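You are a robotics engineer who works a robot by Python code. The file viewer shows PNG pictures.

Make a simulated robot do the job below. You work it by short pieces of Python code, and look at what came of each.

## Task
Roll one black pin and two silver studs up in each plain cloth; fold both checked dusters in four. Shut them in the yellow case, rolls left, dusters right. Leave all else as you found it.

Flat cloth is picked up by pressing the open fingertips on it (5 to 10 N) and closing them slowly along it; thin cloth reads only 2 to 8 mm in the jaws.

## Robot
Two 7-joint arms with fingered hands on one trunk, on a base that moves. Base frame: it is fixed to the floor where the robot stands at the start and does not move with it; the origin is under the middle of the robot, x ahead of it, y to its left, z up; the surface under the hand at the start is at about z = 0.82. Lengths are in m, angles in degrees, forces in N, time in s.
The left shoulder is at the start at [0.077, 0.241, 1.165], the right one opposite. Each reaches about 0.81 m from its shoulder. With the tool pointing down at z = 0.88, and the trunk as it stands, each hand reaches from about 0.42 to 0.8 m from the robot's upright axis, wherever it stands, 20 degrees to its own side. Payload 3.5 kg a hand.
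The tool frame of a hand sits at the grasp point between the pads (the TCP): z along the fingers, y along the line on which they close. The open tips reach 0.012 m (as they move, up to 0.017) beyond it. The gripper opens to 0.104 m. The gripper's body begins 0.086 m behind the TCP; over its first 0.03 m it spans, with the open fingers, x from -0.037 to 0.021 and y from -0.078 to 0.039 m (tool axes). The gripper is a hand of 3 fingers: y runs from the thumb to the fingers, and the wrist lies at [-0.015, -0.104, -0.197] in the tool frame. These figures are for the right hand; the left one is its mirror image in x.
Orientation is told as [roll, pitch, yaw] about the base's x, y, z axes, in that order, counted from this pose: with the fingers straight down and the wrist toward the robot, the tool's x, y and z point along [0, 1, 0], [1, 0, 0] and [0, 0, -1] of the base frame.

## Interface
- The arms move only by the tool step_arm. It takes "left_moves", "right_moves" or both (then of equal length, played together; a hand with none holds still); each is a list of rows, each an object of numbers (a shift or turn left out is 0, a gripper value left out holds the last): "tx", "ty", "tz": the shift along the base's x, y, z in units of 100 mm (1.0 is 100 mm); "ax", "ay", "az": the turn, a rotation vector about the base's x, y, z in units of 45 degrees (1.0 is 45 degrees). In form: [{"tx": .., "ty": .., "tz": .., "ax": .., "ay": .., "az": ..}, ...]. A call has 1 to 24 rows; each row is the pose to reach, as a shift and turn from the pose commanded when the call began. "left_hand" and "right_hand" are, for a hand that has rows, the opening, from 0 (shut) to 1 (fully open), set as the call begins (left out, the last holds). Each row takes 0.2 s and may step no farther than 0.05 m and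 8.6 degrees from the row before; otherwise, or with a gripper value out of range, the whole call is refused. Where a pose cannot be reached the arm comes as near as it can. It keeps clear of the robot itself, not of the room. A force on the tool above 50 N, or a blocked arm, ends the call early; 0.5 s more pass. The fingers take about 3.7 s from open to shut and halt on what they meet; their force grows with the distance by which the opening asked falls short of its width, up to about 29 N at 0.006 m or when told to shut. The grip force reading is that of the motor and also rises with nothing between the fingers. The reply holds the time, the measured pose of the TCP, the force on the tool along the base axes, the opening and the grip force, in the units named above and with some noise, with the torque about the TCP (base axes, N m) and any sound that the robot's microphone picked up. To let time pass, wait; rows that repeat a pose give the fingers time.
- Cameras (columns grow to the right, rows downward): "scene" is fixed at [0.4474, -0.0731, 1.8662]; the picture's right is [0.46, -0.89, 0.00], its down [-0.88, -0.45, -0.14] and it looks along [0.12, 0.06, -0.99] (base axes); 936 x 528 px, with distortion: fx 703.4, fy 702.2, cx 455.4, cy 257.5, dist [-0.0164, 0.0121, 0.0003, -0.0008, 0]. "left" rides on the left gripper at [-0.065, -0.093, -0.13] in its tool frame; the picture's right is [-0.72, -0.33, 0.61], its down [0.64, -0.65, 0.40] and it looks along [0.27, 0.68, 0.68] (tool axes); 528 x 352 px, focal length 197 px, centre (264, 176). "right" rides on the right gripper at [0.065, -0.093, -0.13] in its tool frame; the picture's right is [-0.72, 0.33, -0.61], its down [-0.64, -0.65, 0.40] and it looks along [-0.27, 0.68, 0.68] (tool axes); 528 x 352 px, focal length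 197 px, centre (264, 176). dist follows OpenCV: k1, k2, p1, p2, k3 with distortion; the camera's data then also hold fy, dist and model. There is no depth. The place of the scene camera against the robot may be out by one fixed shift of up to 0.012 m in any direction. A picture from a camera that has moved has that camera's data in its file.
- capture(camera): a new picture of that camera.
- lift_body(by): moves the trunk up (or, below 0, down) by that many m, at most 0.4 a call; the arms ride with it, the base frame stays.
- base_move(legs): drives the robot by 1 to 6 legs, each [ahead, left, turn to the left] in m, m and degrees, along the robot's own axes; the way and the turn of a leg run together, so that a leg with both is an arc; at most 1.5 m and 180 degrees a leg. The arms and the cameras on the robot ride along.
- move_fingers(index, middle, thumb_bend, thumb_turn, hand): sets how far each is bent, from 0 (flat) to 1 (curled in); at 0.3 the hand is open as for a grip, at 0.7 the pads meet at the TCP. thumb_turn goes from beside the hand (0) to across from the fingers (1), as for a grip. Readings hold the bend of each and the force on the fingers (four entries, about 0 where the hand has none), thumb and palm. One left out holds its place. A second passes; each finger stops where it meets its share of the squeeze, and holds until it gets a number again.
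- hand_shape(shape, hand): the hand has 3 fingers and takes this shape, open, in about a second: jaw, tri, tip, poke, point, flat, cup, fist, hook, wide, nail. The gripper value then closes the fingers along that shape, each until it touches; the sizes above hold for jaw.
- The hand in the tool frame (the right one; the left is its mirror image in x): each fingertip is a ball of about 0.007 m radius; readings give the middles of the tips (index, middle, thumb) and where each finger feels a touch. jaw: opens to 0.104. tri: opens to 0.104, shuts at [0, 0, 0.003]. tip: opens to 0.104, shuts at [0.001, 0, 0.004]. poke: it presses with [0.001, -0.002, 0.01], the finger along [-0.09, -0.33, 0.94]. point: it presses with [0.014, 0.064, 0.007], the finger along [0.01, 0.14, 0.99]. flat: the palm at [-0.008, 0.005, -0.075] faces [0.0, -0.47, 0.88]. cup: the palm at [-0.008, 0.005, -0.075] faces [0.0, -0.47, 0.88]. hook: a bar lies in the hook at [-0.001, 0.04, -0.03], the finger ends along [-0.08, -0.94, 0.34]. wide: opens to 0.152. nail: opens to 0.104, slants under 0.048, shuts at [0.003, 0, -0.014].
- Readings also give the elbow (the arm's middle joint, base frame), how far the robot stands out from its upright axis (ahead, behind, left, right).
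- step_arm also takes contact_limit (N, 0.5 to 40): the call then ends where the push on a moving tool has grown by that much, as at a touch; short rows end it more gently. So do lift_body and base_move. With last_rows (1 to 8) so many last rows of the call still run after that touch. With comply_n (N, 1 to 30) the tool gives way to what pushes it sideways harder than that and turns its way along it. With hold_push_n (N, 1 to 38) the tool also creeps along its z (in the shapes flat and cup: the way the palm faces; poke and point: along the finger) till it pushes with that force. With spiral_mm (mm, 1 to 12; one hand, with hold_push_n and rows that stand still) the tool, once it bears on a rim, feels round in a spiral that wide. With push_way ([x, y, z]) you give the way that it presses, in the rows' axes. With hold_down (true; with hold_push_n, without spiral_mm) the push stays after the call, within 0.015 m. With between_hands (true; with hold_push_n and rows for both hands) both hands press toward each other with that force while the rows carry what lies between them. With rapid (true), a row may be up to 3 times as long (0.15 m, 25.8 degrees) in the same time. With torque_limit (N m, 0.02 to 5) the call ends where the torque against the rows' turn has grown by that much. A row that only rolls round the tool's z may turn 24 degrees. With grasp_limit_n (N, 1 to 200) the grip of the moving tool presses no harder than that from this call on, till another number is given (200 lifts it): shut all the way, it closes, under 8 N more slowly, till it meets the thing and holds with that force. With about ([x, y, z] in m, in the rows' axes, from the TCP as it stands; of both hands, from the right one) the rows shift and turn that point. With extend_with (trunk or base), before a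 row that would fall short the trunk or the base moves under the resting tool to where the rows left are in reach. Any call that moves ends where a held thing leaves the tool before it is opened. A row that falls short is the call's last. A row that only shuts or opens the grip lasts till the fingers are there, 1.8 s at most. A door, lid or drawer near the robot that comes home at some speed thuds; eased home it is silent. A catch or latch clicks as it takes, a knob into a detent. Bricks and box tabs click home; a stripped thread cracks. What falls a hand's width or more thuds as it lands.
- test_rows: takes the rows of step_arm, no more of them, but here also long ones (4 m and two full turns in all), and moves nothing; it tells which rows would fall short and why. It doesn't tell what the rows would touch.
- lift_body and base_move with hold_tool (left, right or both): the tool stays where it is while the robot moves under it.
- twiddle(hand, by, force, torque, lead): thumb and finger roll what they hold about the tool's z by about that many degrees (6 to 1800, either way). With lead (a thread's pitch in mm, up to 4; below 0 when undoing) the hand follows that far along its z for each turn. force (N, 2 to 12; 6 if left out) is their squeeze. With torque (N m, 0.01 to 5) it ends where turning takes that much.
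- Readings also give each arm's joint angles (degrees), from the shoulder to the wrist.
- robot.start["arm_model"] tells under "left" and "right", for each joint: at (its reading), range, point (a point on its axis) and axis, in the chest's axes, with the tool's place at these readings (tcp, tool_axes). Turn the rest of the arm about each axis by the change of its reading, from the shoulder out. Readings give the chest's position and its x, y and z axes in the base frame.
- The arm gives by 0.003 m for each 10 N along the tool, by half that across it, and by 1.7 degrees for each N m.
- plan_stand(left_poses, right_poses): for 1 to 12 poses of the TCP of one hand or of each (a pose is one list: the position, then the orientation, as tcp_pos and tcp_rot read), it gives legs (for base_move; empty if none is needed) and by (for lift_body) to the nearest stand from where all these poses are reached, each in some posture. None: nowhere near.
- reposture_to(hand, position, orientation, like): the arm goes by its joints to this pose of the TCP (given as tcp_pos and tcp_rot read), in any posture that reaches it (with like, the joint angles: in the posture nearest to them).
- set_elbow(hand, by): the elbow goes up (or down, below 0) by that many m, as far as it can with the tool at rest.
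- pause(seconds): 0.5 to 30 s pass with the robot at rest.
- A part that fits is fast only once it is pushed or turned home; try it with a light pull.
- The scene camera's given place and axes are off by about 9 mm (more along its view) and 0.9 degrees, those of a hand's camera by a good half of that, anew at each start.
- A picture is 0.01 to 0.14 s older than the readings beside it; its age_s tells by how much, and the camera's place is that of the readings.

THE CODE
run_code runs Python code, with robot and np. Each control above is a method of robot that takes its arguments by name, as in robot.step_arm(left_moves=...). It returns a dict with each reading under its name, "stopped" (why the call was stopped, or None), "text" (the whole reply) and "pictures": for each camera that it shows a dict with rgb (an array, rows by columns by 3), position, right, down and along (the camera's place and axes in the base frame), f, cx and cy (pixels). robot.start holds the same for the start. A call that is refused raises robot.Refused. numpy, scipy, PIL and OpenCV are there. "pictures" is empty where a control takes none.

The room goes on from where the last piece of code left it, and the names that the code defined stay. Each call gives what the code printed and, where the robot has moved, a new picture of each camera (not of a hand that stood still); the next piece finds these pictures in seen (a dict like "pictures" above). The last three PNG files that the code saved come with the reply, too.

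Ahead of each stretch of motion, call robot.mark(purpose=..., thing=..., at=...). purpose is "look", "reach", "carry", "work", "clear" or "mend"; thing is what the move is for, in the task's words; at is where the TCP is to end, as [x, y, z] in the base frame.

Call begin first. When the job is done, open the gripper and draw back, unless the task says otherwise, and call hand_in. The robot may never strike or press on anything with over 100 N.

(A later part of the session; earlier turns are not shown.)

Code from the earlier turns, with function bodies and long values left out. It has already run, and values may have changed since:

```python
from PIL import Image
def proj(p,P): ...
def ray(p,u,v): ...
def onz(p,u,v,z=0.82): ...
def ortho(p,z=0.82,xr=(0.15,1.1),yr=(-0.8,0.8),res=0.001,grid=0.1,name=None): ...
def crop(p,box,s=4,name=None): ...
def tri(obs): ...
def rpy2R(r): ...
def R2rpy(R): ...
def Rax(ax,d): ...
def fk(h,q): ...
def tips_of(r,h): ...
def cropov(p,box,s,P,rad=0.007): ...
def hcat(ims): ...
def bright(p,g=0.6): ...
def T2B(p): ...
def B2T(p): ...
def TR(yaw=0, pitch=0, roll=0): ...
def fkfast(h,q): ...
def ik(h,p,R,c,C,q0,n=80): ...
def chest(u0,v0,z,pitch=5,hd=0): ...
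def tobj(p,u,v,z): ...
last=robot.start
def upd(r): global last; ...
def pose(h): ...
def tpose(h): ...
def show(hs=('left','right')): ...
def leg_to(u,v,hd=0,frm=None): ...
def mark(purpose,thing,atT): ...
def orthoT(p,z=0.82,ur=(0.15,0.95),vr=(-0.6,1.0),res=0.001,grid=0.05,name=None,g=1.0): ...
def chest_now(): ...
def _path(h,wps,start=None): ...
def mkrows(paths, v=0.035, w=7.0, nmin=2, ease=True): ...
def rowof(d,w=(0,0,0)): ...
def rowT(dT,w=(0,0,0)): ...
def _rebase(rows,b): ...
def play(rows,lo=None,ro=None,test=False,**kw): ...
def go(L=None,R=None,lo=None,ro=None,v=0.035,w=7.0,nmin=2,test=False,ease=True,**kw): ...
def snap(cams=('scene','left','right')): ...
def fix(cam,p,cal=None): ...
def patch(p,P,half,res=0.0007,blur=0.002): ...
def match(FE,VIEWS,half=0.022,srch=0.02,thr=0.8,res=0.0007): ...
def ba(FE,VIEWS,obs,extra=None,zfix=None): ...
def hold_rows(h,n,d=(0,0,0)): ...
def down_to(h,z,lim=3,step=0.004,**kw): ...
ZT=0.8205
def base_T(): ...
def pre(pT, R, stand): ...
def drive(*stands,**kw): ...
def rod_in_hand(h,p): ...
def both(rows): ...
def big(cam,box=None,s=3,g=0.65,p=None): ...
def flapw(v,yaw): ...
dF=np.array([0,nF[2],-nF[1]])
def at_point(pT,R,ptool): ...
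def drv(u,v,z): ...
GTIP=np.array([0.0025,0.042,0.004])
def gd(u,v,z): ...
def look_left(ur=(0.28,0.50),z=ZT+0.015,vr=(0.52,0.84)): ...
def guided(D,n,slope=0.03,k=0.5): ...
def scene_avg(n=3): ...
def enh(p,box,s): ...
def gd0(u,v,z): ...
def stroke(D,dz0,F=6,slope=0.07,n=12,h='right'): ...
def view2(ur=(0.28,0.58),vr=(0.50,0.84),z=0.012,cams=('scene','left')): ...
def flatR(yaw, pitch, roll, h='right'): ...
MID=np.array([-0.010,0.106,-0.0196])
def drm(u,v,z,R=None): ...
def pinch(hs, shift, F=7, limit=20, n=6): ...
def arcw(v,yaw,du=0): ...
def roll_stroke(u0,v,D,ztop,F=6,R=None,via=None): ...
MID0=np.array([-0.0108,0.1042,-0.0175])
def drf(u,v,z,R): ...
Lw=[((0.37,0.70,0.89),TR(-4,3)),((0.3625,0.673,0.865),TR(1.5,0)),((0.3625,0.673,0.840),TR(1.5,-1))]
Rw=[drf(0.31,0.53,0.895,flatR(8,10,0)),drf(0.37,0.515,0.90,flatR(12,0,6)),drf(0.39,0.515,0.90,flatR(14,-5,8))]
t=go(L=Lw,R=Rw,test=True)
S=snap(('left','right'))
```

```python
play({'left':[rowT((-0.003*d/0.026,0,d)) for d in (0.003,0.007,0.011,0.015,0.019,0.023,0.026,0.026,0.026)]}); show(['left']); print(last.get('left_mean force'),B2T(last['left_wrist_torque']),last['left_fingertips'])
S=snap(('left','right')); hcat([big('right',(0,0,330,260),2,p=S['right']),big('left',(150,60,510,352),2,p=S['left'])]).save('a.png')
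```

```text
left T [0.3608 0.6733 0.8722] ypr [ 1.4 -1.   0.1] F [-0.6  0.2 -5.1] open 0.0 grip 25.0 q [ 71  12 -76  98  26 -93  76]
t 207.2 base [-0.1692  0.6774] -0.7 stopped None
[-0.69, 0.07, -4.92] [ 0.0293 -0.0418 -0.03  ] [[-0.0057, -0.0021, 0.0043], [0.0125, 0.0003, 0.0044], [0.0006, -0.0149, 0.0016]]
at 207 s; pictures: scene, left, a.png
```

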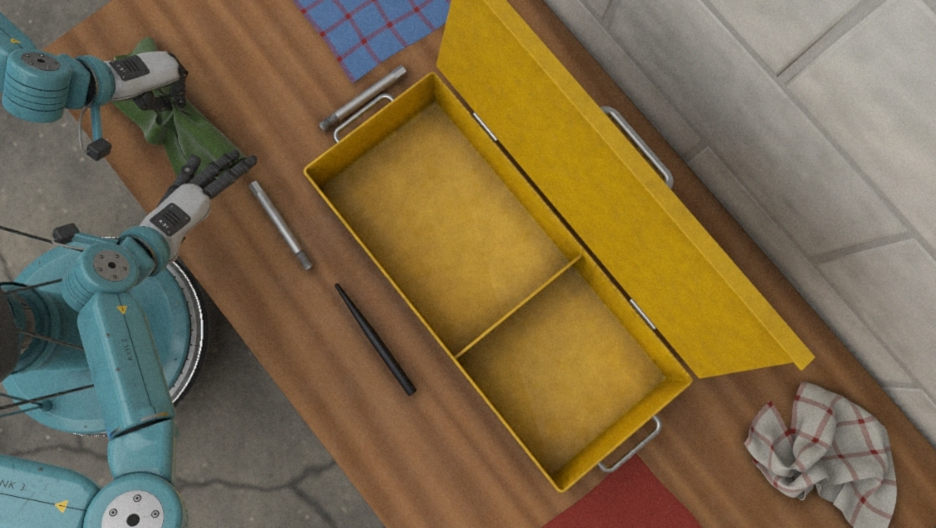

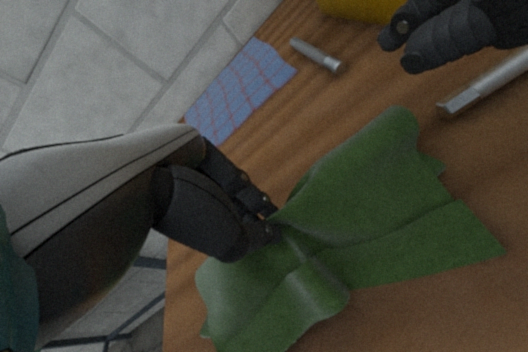

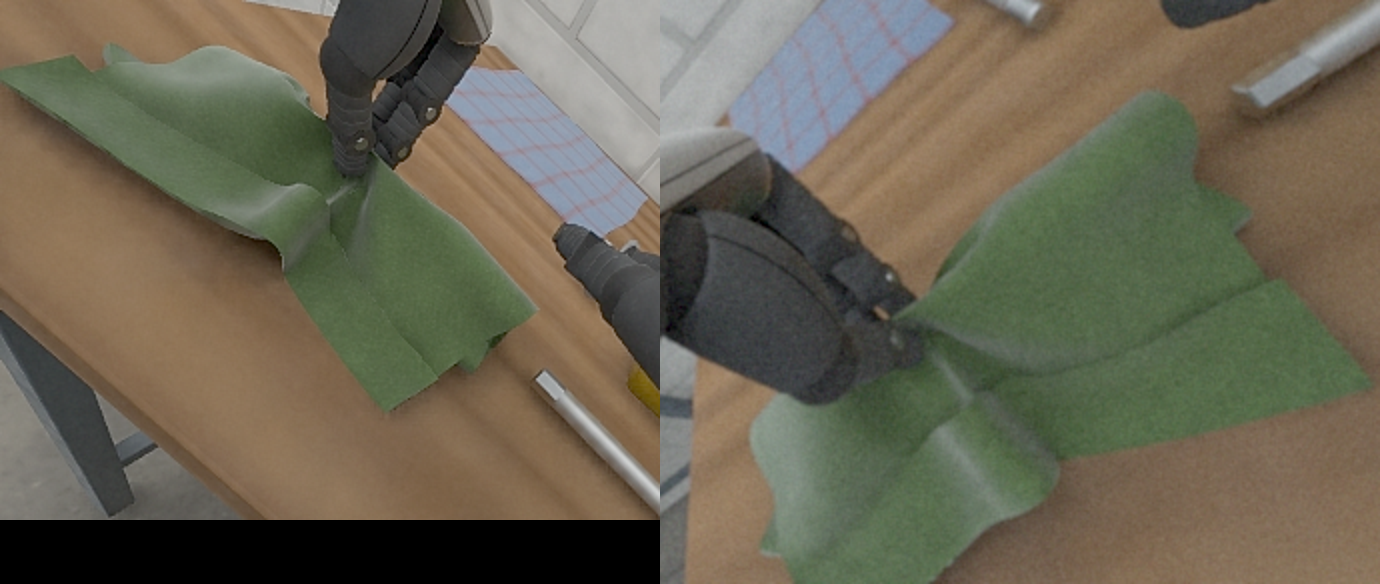

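```python
mark('mend','green roll: set down',(0.425,0.675,0.853))
go(L=[((0.39,0.675,0.876),TR(0,0)),((0.42,0.675,0.868),TR(0,0))],v=0.015); show(['left'])
down_to('left',0.850,lim=6,step=0.003); show(['left'])
play({'left':[rowT((0,0,d)) for d in (0,0.001,0.002,0.004,0.007,0.012,0.02,0.03)]},lo=0.05)
go(L=[((0.40,0.74,0.90),TR(-12,14))],R=[drf(0.40,0.58,0.89,flatR(12,10,0))],v=0.025); show()
view2(ur=(0.26,0.50))
```

```text
left T [0.4187 0.6746 0.8694] ypr [ 0.1  0.1 -0.2] F [-1.9 -1.2  0.6] open 0.0 grip 24.8 q [ 74   9 -74  82  30 -83  68]
t 208.8 base [-0.1692  0.6774] -0.7 stopped None
STOPPED: stopped in row 7 (left hand): the force on the tool changed by as much as was asked; the commanded pose now lies on the row's line, as far along as the tool got
left T [0.4195 0.6743 0.8593] ypr [ 0.1  0.1 -0.2] F [ 0.5 -0.6  1. ] open 0.0 grip 24.8 q [ 73   9 -74  81  29 -82  68]
t 210.8 base [-0.1692  0.6774] -0.7 stopped stopped in row 7 (left hand): the force on the tool changed by as much as was asked; the commanded pose now lies on the row's line, as far along as the tool got
left T [0.4005 0.7402 0.9006] ypr [-12.1  14.1   0.2] F [-0.  -0.2  0.4] open 0.0502 grip 0.0 q [ 77  18 -66  84  50 -87  45]
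right T [0.2942 0.5683 0.8911] ypr [11.9 10.2  0. ] F [ 0.2 -0.2 -0.4] open 0.096 grip 0.1 q [ 91  38 -93 119  55 -77  73]
t 215.1 base [-0.1692  0.6774] -0.7 stopped None
at 215 s; pictures: scene, right, left, c.png
```

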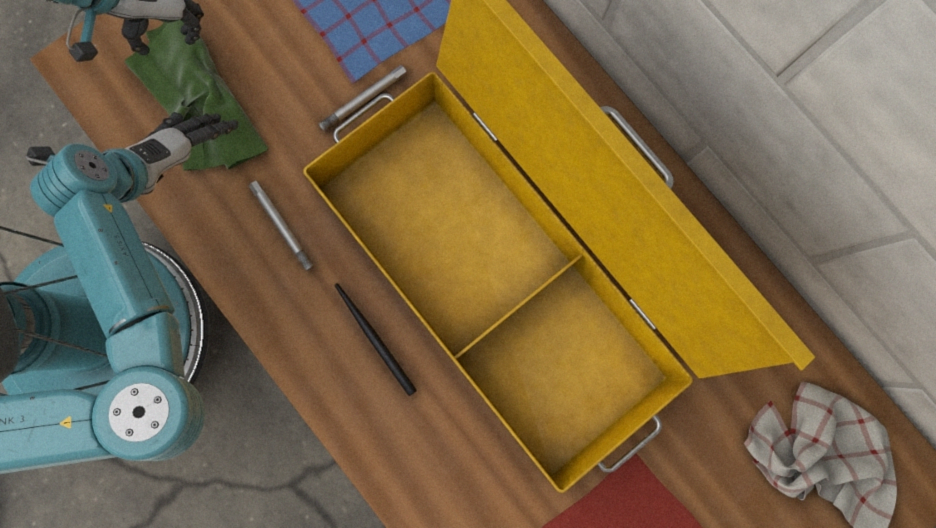

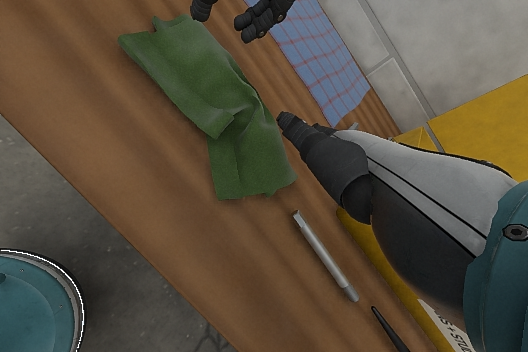

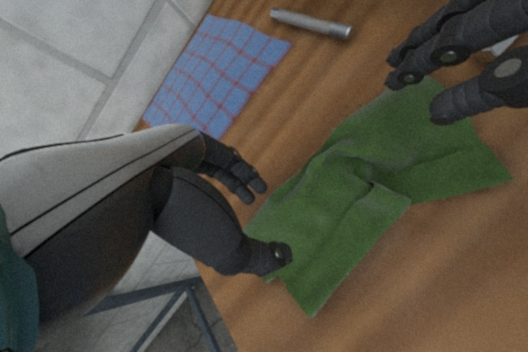

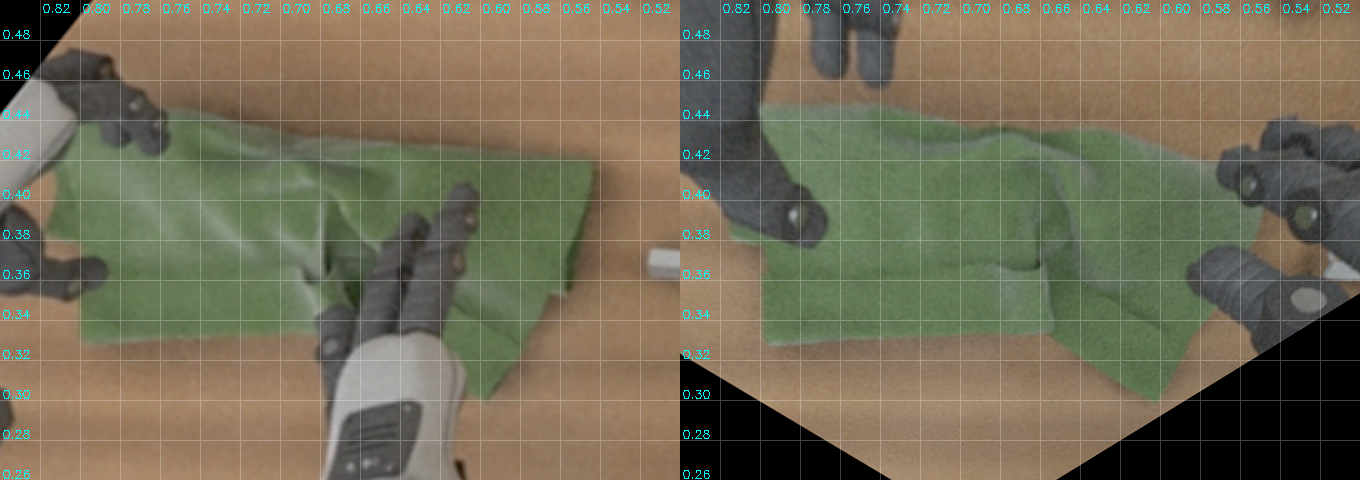

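```python
mark('mend','green cloth: smooth the tail',(0.335,0.607,0.834))
r=upd(robot.hand_shape(shape='jaw',hand='right'))
Lw=[((0.365,0.77,0.885),TR(-10,4)),((0.355,0.775,0.841),TR(-10,0))]
Rw=[((0.325,0.597,0.885),TR(10,3)),((0.332,0.606,0.841),TR(10,0))]
t=go(L=Lw,R=Rw,test=True)
if 'every row' in t:
    go(L=[Lw[0]],R=[Rw[0]],lo=0,ro=0,nmin=13,grasp_limit_n=8)
    S=snap(('left','right'))
    hcat([orthoT(fix(c_,S[c_]),z=ZT+0.003,ur=(0.26,0.48),vr=(0.50,0.86),res=0.0005,grid=0.02,g=0.65) for c_ in S]).save('c.png'); show()
```

```text
5 rows: every row is in reach
left fingertips at the last pose, as now bent (base frame): [[0.66, 0.544, 0.837], [0.669, 0.558, 0.837], [0.609, 0.585, 0.838]]
right fingertips at the last pose, as now bent (base frame): [[0.607, 0.413, 0.838], [0.602, 0.397, 0.837], [0.49, 0.44, 0.839]]
left T [0.3649 0.7699 0.8847] ypr [-10.    4.    0.2] F [-0.6 -0.9  1.4] open 0.0 grip 2.6 q [ 70  30 -68 106  39 -84  57]
right T [0.3251 0.5977 0.8847] ypr [10.3  3.1 -0.1] F [-0.1  0.1 -0.1] open 0.014 grip 0.1 q [ 90  33 -95 115  45 -76  78]
t 219.7 base [-0.1692  0.6774] -0.7 stopped None
at 221 s; pictures: scene, right, left, c.png
```

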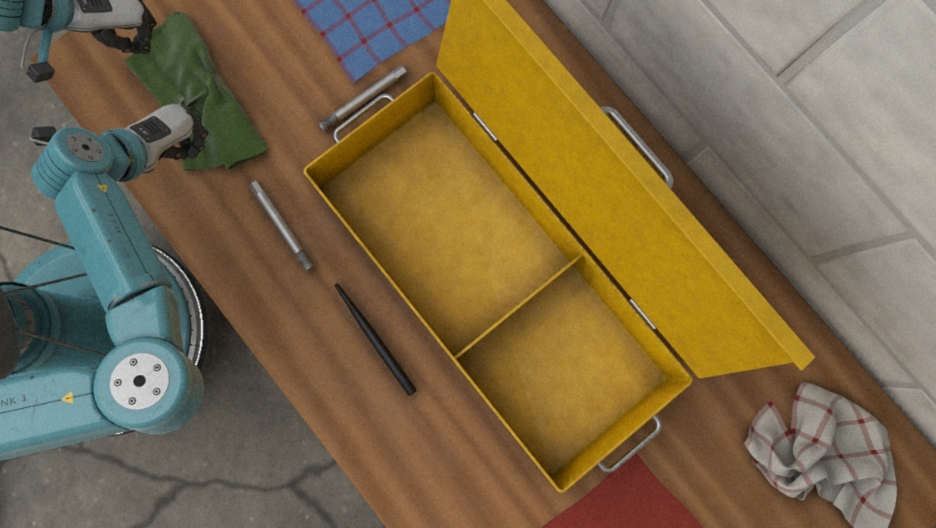

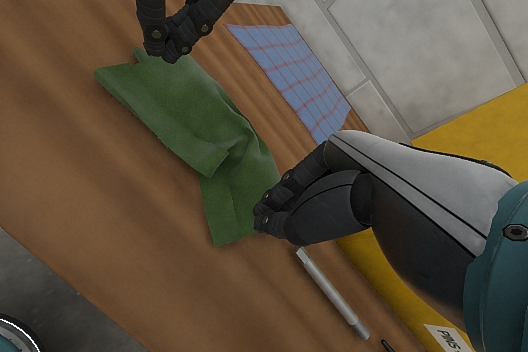

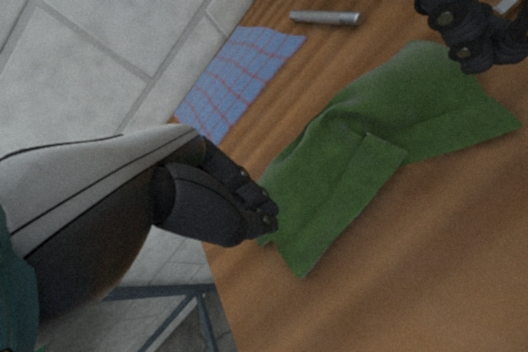

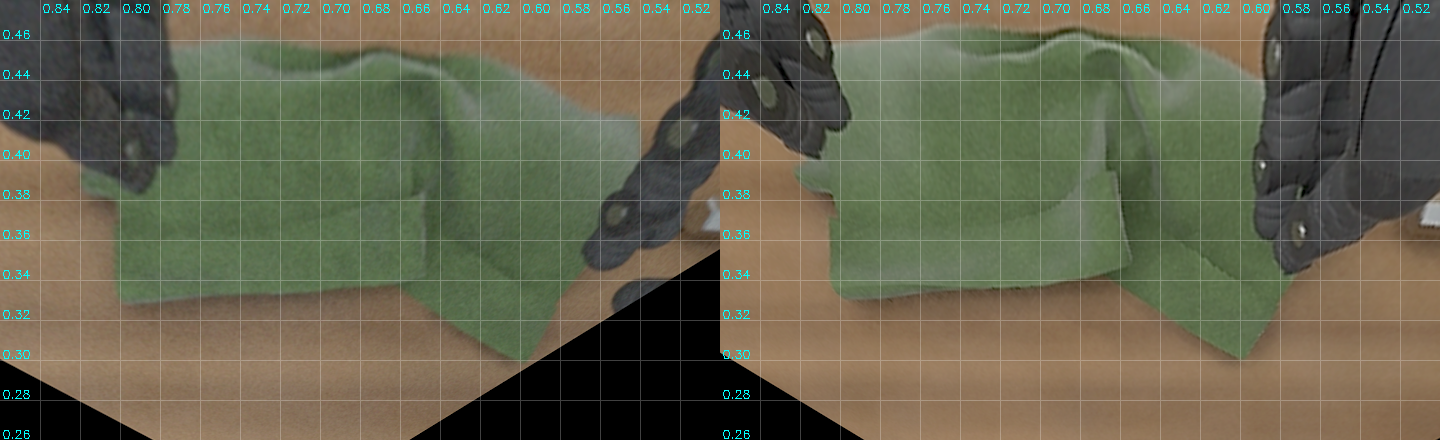

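```python
go(L=[((0.353,0.775,0.8375),TR(-10,0))],R=[((0.326,0.609,0.8375),TR(10,0))],v=0.02,lo=0,ro=0)
Lr=[(0,0,-0.002),(0,0,-0.004),(0,0,-0.004),(0,0,-0.004)]; Rr=list(Lr)
for x in np.linspace(0.2,1,5): Lr.append((-0.003*x,0.016*x,-0.004)); Rr.append((0.004*x,-0.040*x,-0.004))
for x in np.linspace(0.125,1,8): Lr.append((-0.003-0.062*x,0.016,-0.004)); Rr.append((0.004-0.056*x,-0.040-0.004*x,-0.004))
play({'left':[rowT(d) for d in Lr],'right':[rowT(d) for d in Rr]},hold_push_n=2.5); show()
play(both([rowT((-0.002,0,0.008)),rowT((-0.002,0,0.025)),rowT((0.005,0,0.045))]))
S=snap(('left','right'))
hcat([orthoT(fix(c_,S[c_]),z=ZT+0.003,ur=(0.22,0.48),vr=(0.50,0.86),res=0.0005,grid=0.02,g=0.65) for c_ in S]).save('c.png')
```

```text
left T [0.288  0.7909 0.8331] ypr [-10.   -0.1  -0.2] F [1.3 0.2 1.9] open 0.0 grip 7.8 q [ 57  40 -72 124  24 -83  66]
right T [0.2741 0.5647 0.8329] ypr [ 9.9 -0.2  0. ] F [1.9 0.5 2.9] open 0.0 grip 8.4 q [ 80  41 -99 126  28 -76  86]
t 228.6 base [-0.1692  0.6774] -0.7 stopped None
at 230 s; pictures: scene, right, left, c.png
```

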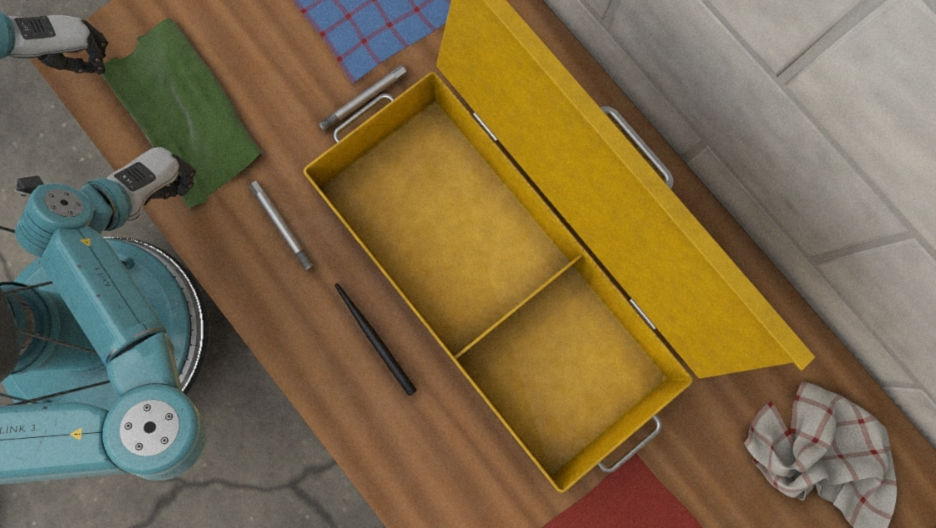

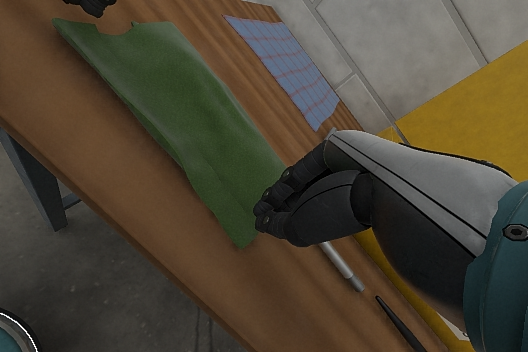

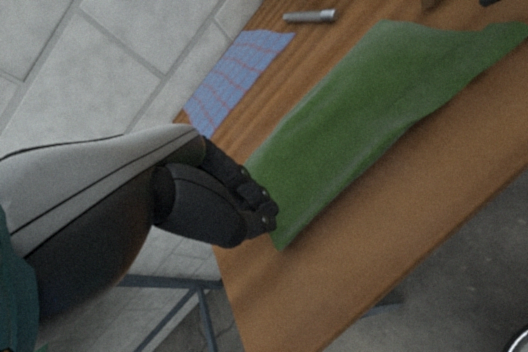

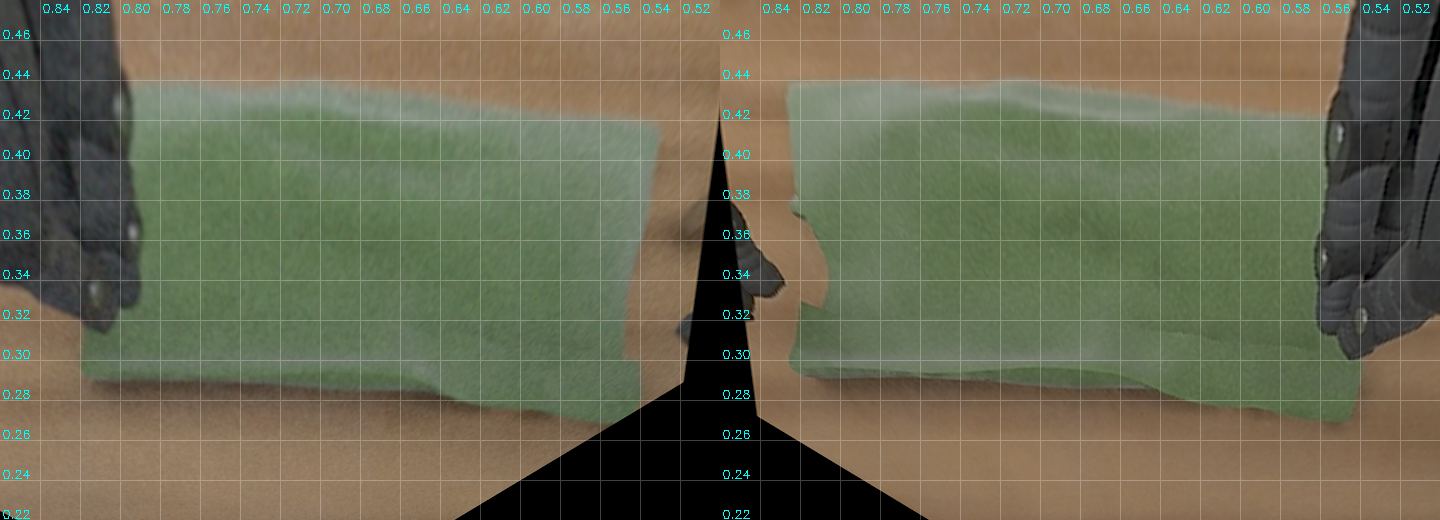

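```python
big('right',(30,0,330,270),4,p=S['right']).save('a.png')
q=scene_avg(5); orthoT(fix('scene',q),z=ZT+0.008,ur=(0.24,0.48),vr=(0.50,0.86),res=0.0003,grid=0.02,g=0.65).save('b.png')
```

```text
at 230 s; pictures: a.png, b.png
```

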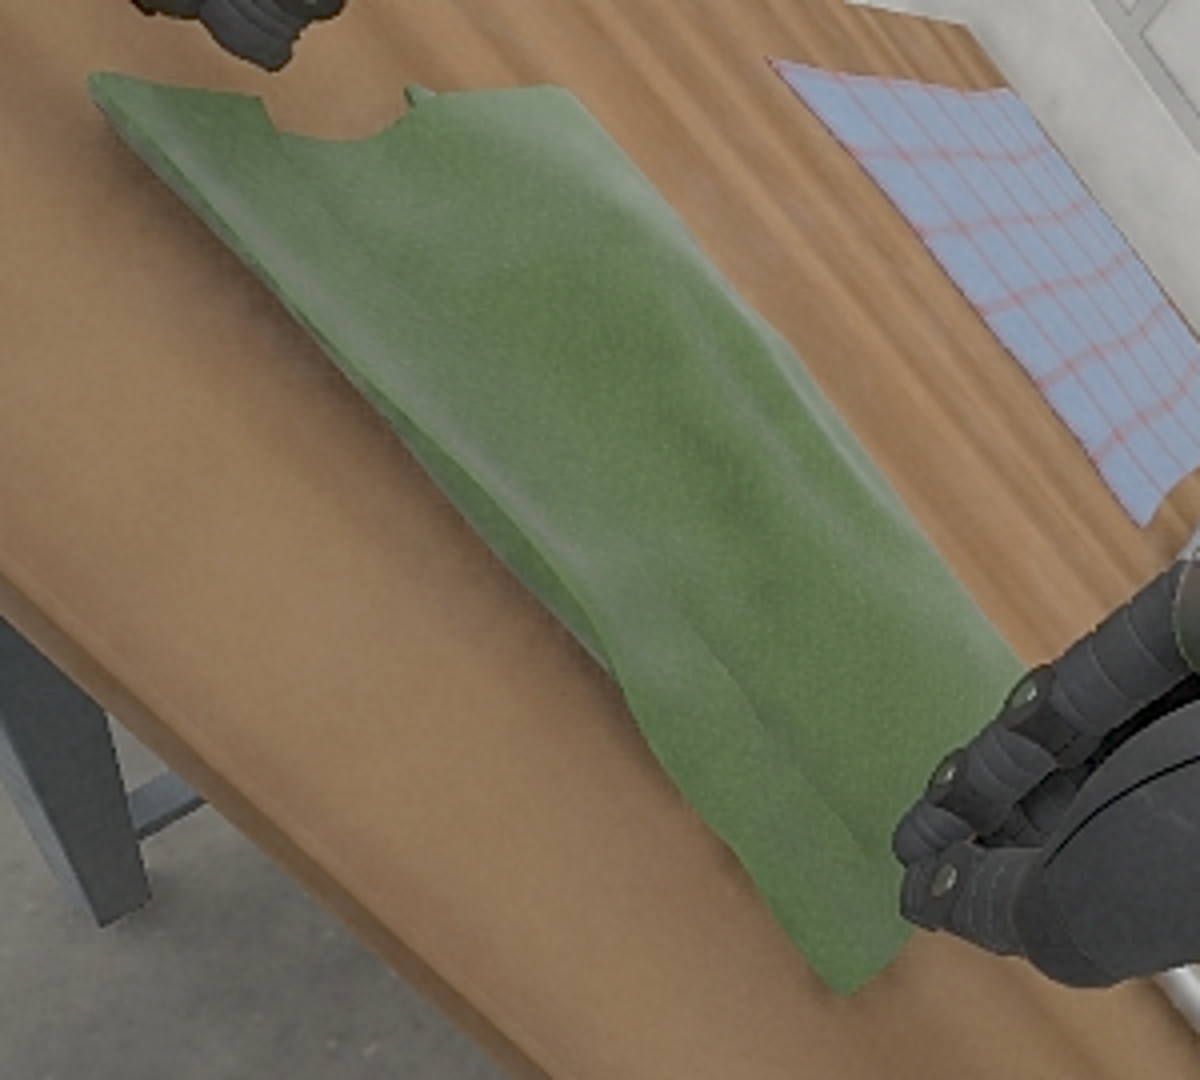

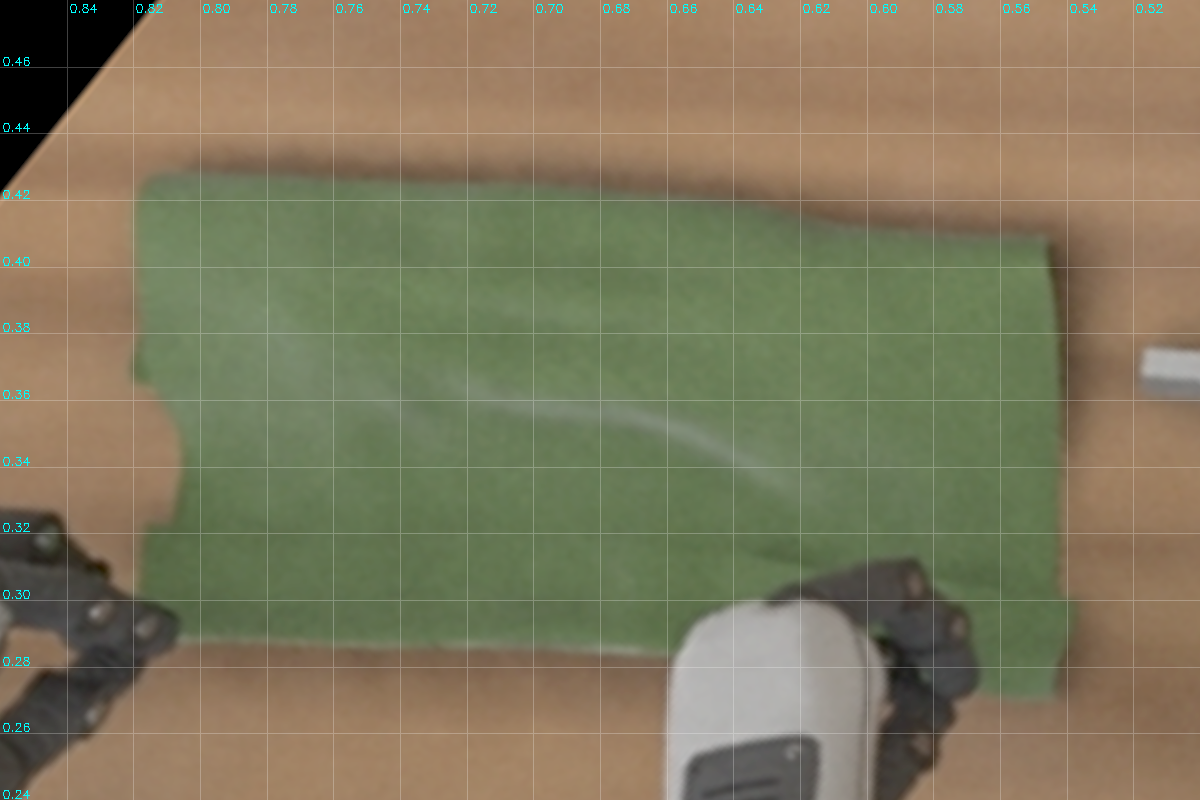

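```python
show(['left','right'])
print(base_T())
```

```text
left T [0.2927 0.7909 0.8773] ypr [-10.   -0.1  -0.2] F [-0.1 -0.3  1.1] open 0.0 grip 2.8 q [ 61  39 -68 127  30 -88  65]
right T [0.2787 0.5643 0.8771] ypr [ 9.8 -0.2  0.1] F [ 0.3  0.7 -0.5] open 0.0 grip 3.0 q [ 85  42 -95 129  36 -80  83]
t 229.6 base [-0.1692  0.6774] -0.7 stopped None
(np.float64(-0.1691618662142329), np.float64(0.6774392319750296), -0.6999999999999993)
at 230 s; pictures: none, as the robot has not moved
```

```python
P=snap()
Image.fromarray(P['scene']['rgb']).save('a.png')
hcat([Image.fromarray(P['left']['rgb']).resize((792,528)),Image.fromarray(P['right']['rgb']).resize((792,528))]).save('b.png')
view2(ur=(0.22,0.54),vr=(0.48,0.88),z=0.008,cams=('left','right'))
print(MID, MID0, GTIP, dF)
```

```text
[-0.01    0.106  -0.0196] [-0.0108  0.1042 -0.0175] [0.0025 0.042  0.004 ] [0.     0.8821 0.4711]
at 230 s; pictures: a.png, b.png, c.png
```

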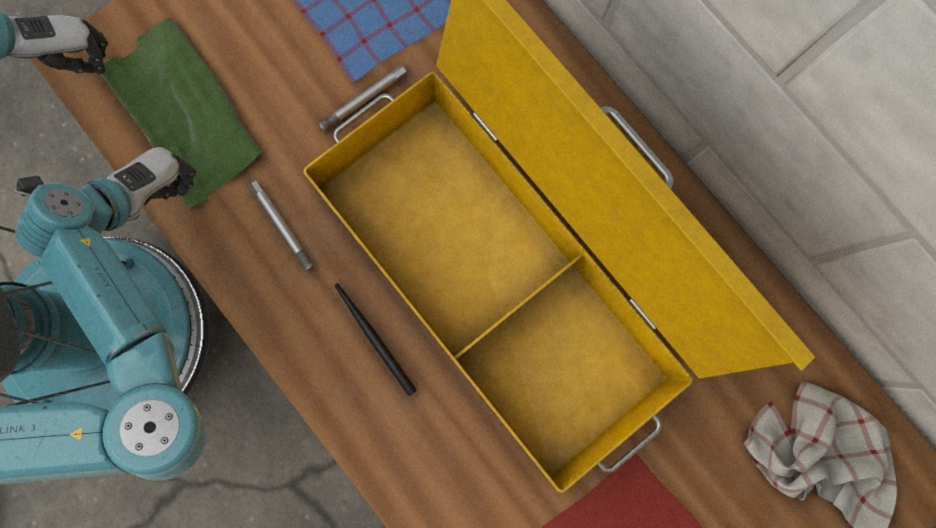

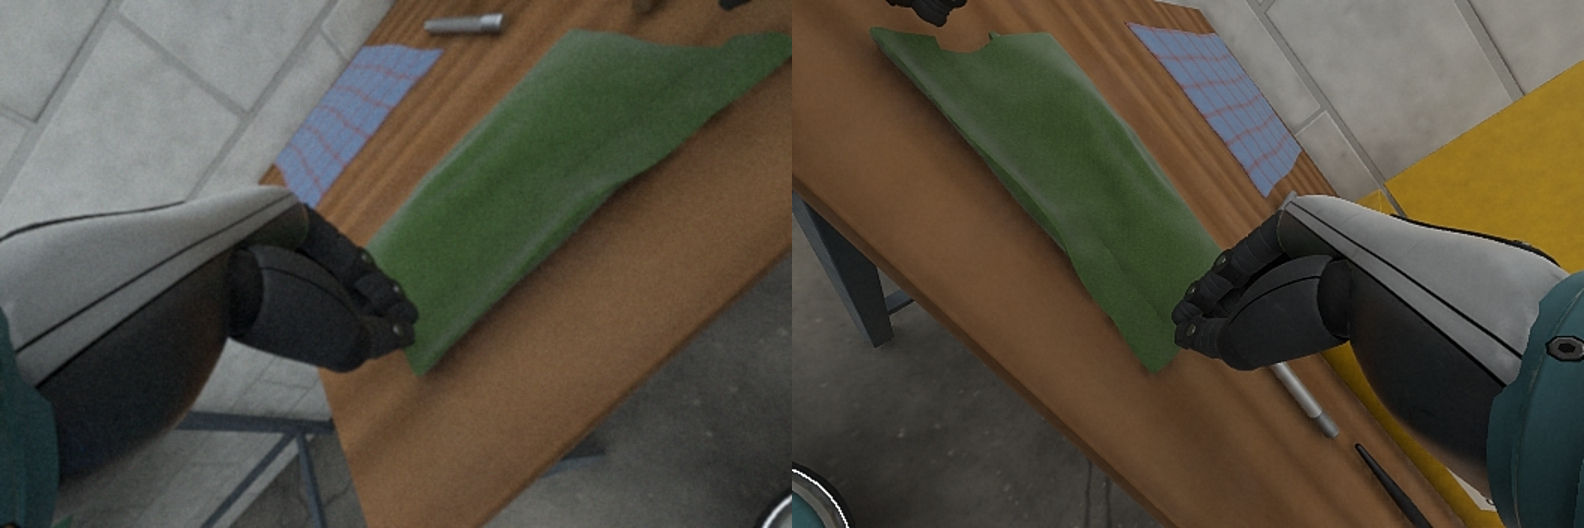

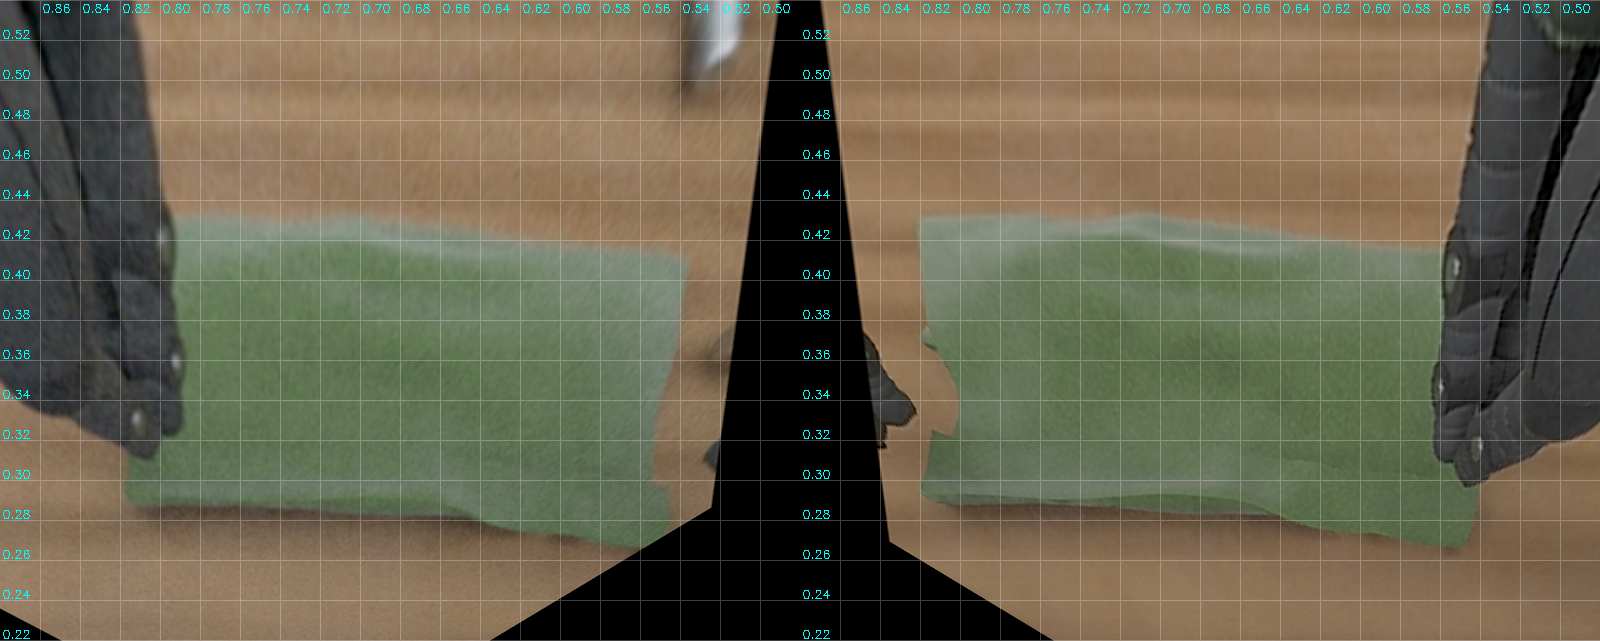

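```python
mark('reach','green cloth roll',drm(0.405,0.68,0.858)[0])
upd(robot.hand_shape(shape='flat',hand='right'))
wR=[drm(0.40,0.655,0.90),drm(0.408,0.68,0.860)]
wL=[((0.33,0.86,0.90),TR(-15)),((0.36,0.885,0.90),TR(-20))]
print(wR[1][0])
go(L=wL,R=wR,test=True)
go(L=wL,R=wR,v=0.03)
show()
p,_=tpose('right'); down_to('right',p[2]-0.022,lim=4,step=0.003); print('touch',B2T(tips_of(last,'right')))
show(['right'])
```

```text
[0.3157 0.6933 0.8049]
8 rows: every row is in reach
left fingertips at the last pose, as now bent (base frame): [[0.684, 0.658, 0.896], [0.695, 0.672, 0.896], [0.683, 0.67, 0.898]]
right fingertips at the last pose, as now bent (base frame): [[0.641, 0.483, 0.858], [0.645, 0.459, 0.854], [0.606, 0.525, 0.877]]
left T [0.3601 0.8853 0.9005] ypr [-19.9   0.3  -0.2] F [-1.  -0.9  0.9] open 0.0 grip 2.9 q [ 66  53 -61 114  51 -68  37]
right T [0.316  0.6938 0.8045] ypr [  0.8 -21.9  15.3] F [ 0.7 -0.3  1. ] open 0.0 grip 0.1 q [  66   21 -101  110   -9  -76  110]
t 233.1 base [-0.1692  0.6774] -0.7 stopped None
touch [[0.3949 0.6998 0.8477]
 [0.4085 0.6799 0.8441]
 [0.3469 0.7202 0.8581]]
right T [0.3162 0.6939 0.784 ] ypr [  0.9 -22.5  15.3] F [ 0.2 -0.   4.2] open 0.0 grip 0.1 q [  64   21 -102  106  -13  -74  111]
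t 235.3 base [-0.1692  0.6774] -0.7 stopped None
at 235 s; pictures: scene, right, left
```

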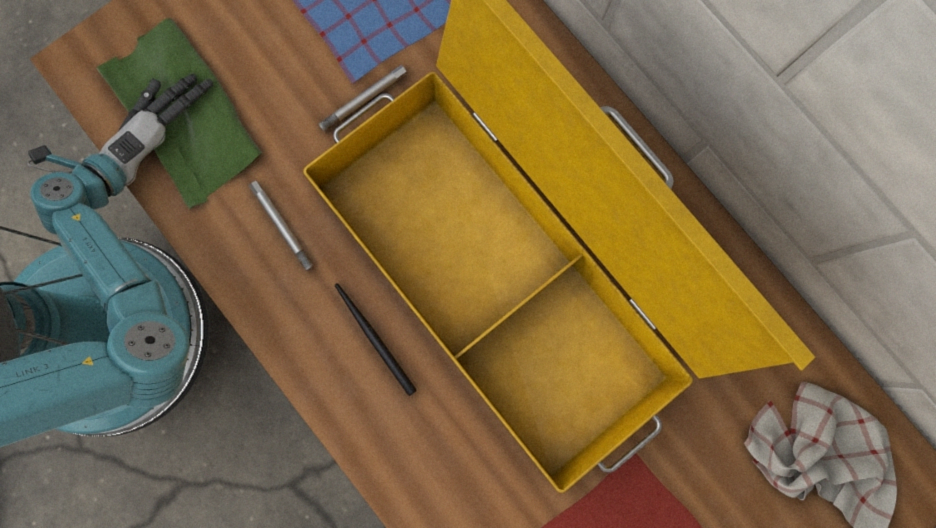

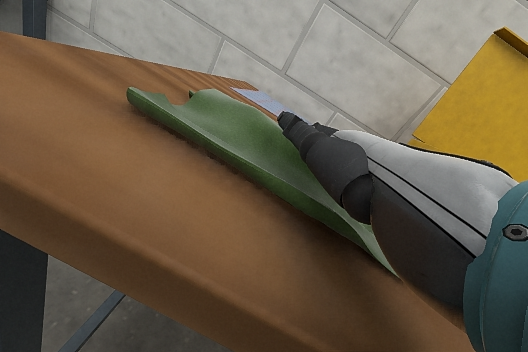

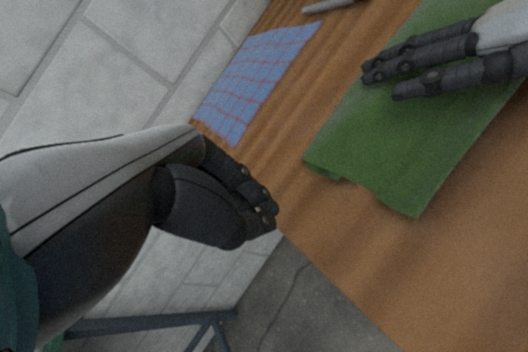

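```python
def stroke(D,F=6,h='right',dv=0):
    n=max(4,int(D/0.006))
    rows=[rowT((0,0,-0.001))]*2+[rowT((d,dv*d/D,-0.001-d*0.06)) for d in np.linspace(D/n,D,n)]
    play({h:rows},hold_push_n=F); show([h]); print(B2T(tips_of(last,h))[1],B2T(last[h+'_wrist_torque']))
mark('work','green cloth roll',(0.396,0.694,0.784))
stroke(0.08)
view2(ur=(0.26,0.58),vr=(0.48,0.88),z=0.01)
```

```text
right T [0.3946 0.6962 0.7732] ypr [  0.9 -22.3  15.4] F [-2.5  0.1  5.8] open 0.0 grip 0.2 q [ 66  17 -97  89  -8 -59 109]
t 238.9 base [-0.1693  0.6775] -0.7 stopped None
[0.4872 0.6821 0.8282] [-0.0315 -0.0029  0.01  ]
at 239 s; pictures: scene, right, c.png
```

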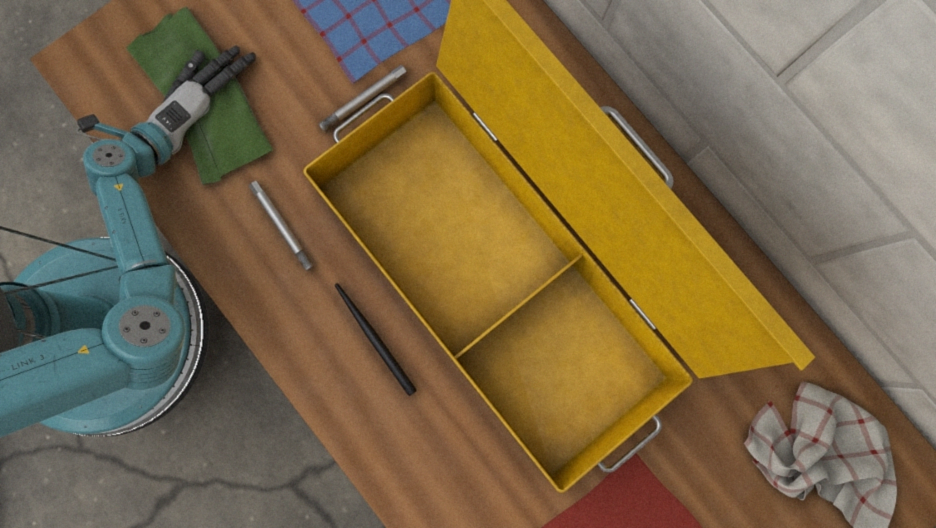

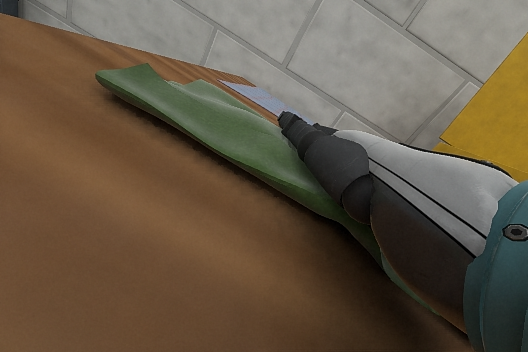

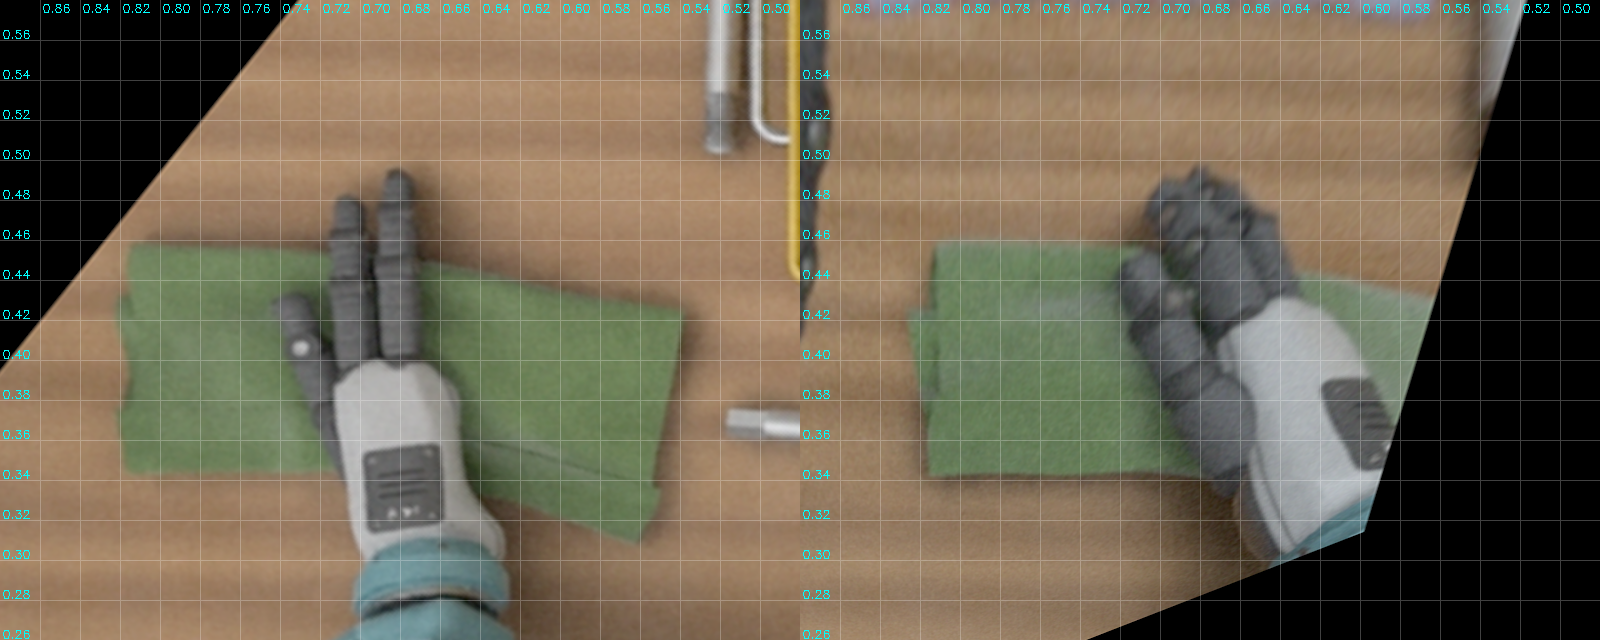

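```python
RD2=flatR(6,-24.5,14)
def next_stroke(u0,v,D,ztop=0.838,F=6,R=None,up=0.03,dv=0):
    R=RD2 if R is None else R
    t=B2T(tips_of(last,'right'))[1]
    w=[drm(t[0]-0.008,t[1],max(t[2],ztop)+up,R),drm(u0+0.006,v,ztop+up,R),drm(u0,v,ztop+0.012,R)]
    go(R=w,v=0.025)
    p,_=tpose('right'); down_to('right',p[2]-0.018,lim=3.5,step=0.003); print('touch',B2T(tips_of(last,'right'))[1],B2T(last['right_contact_force']))
    stroke(D,F,dv=dv)
mark('work','green cloth roll',drm(0.49,0.655,0.84,RD2)[0])
next_stroke(0.425,0.655,0.07)
view2(ur=(0.28,0.60),vr=(0.48,0.88),z=0.01)
```

```text
STOPPED: stopped in row 7 (right hand): the force on the tool changed by as much as was asked; the commanded pose now lies on the row's line, as far along as the tool got
touch [0.4258 0.6536 0.8404] [ 1.6839 -0.3529  3.8   ]
right T [0.4045 0.6724 0.7731] ypr [ -1.6 -23.7  15.5] F [-1.  -0.2  8.4] open 0.096 grip 0.0 q [ 64  20 -95  89 -11 -60 109]
t 245.9 base [-0.1692  0.6774] -0.7 stopped None
[0.4951 0.6539 0.8291] [0.0331 0.1237 0.07  ]
at 246 s; pictures: scene, right, c.png
```

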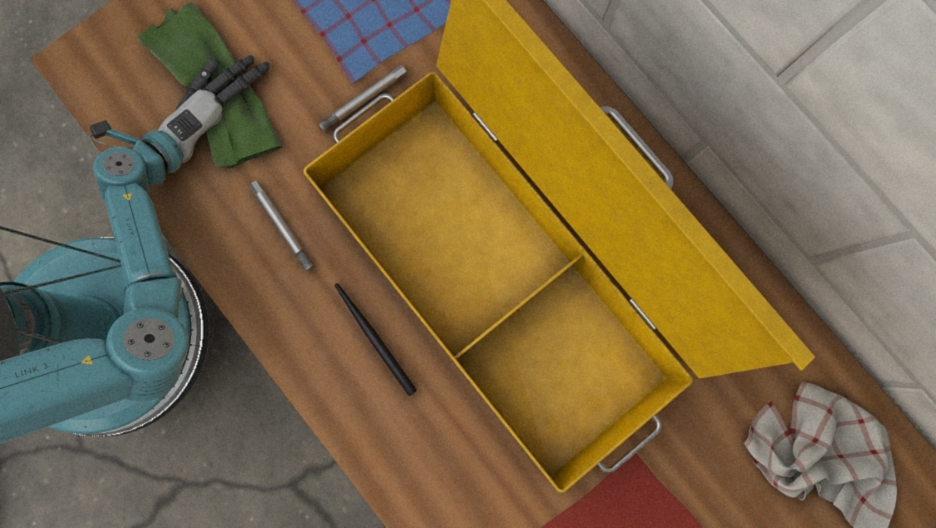

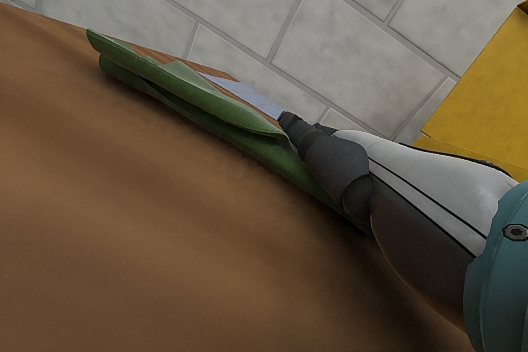

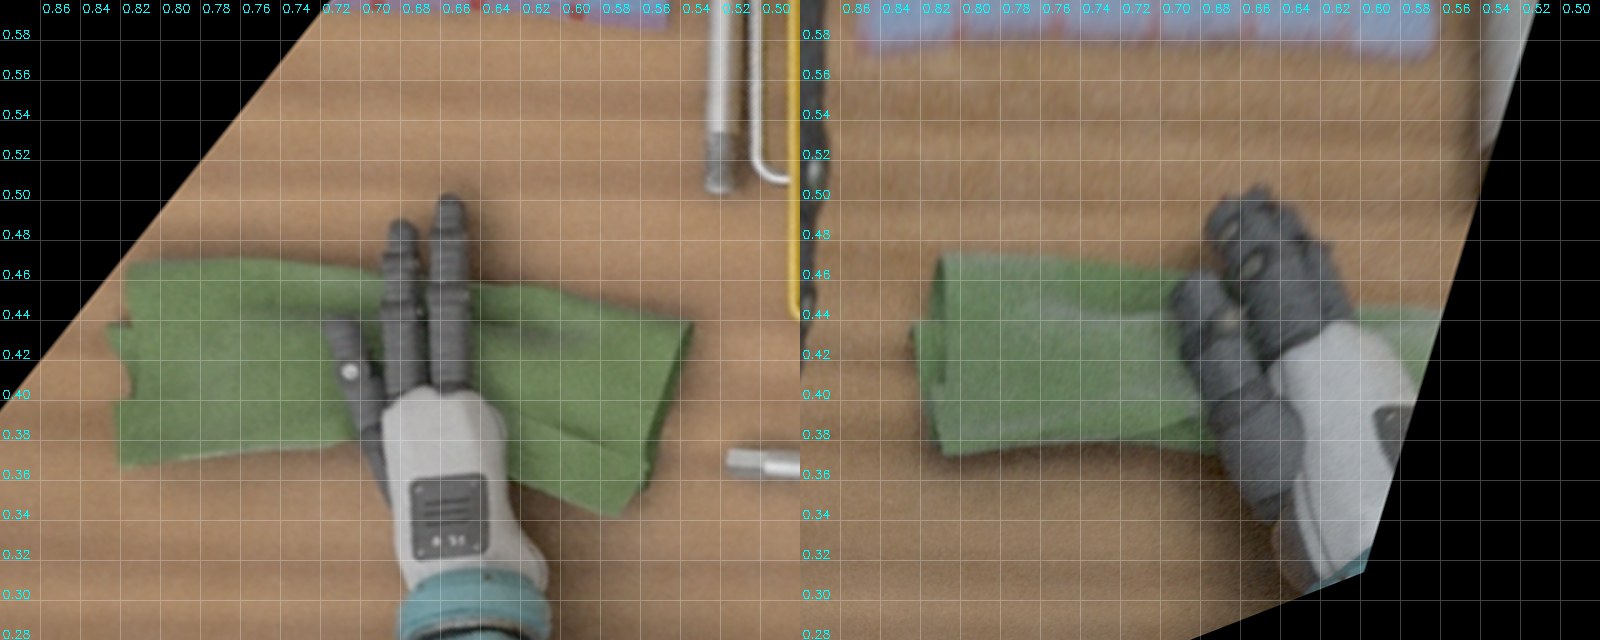

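```python
P=snap()
def up(p,box,s,g=0.6):
    im=Image.fromarray((255*(p['rgb']/255.)**g).astype(np.uint8)).crop(box); return im.resize((int(im.width*s),int(im.height*s)),Image.BICUBIC)
def avg(cam,n=4):
    ps=[snap((cam,))[cam] for i in range(n)]; p=dict(ps[-1]); p['rgb']=np.mean([q['rgb'] for q in ps],0).round().astype(np.uint8); return p
pl=avg('left'); pr=avg('right'); ps=avg('scene')
up(pl,(260,0,528,220),4).save('a.png'); up(pr,(60,10,380,230),4).save('b.png'); up(ps,(110,0,330,190),5).save('c.png')
print(last['right_finger_force'] if 'right_finger_force' in last else [k for k in last if k.startswith('right')])
```

```text
['right_tcp_pos', 'right_tcp_rot', 'right_contact_force', 'right_wrist_torque', 'right_opening', 'right_grip_force', 'right_shape', 'right_bend', 'right_finger forces', 'right_fingertips', 'right_joint angles', 'right_elbow', "right joints allow a turn about the tool's z of"]
at 246 s; pictures: a.png, b.png, c.png
```

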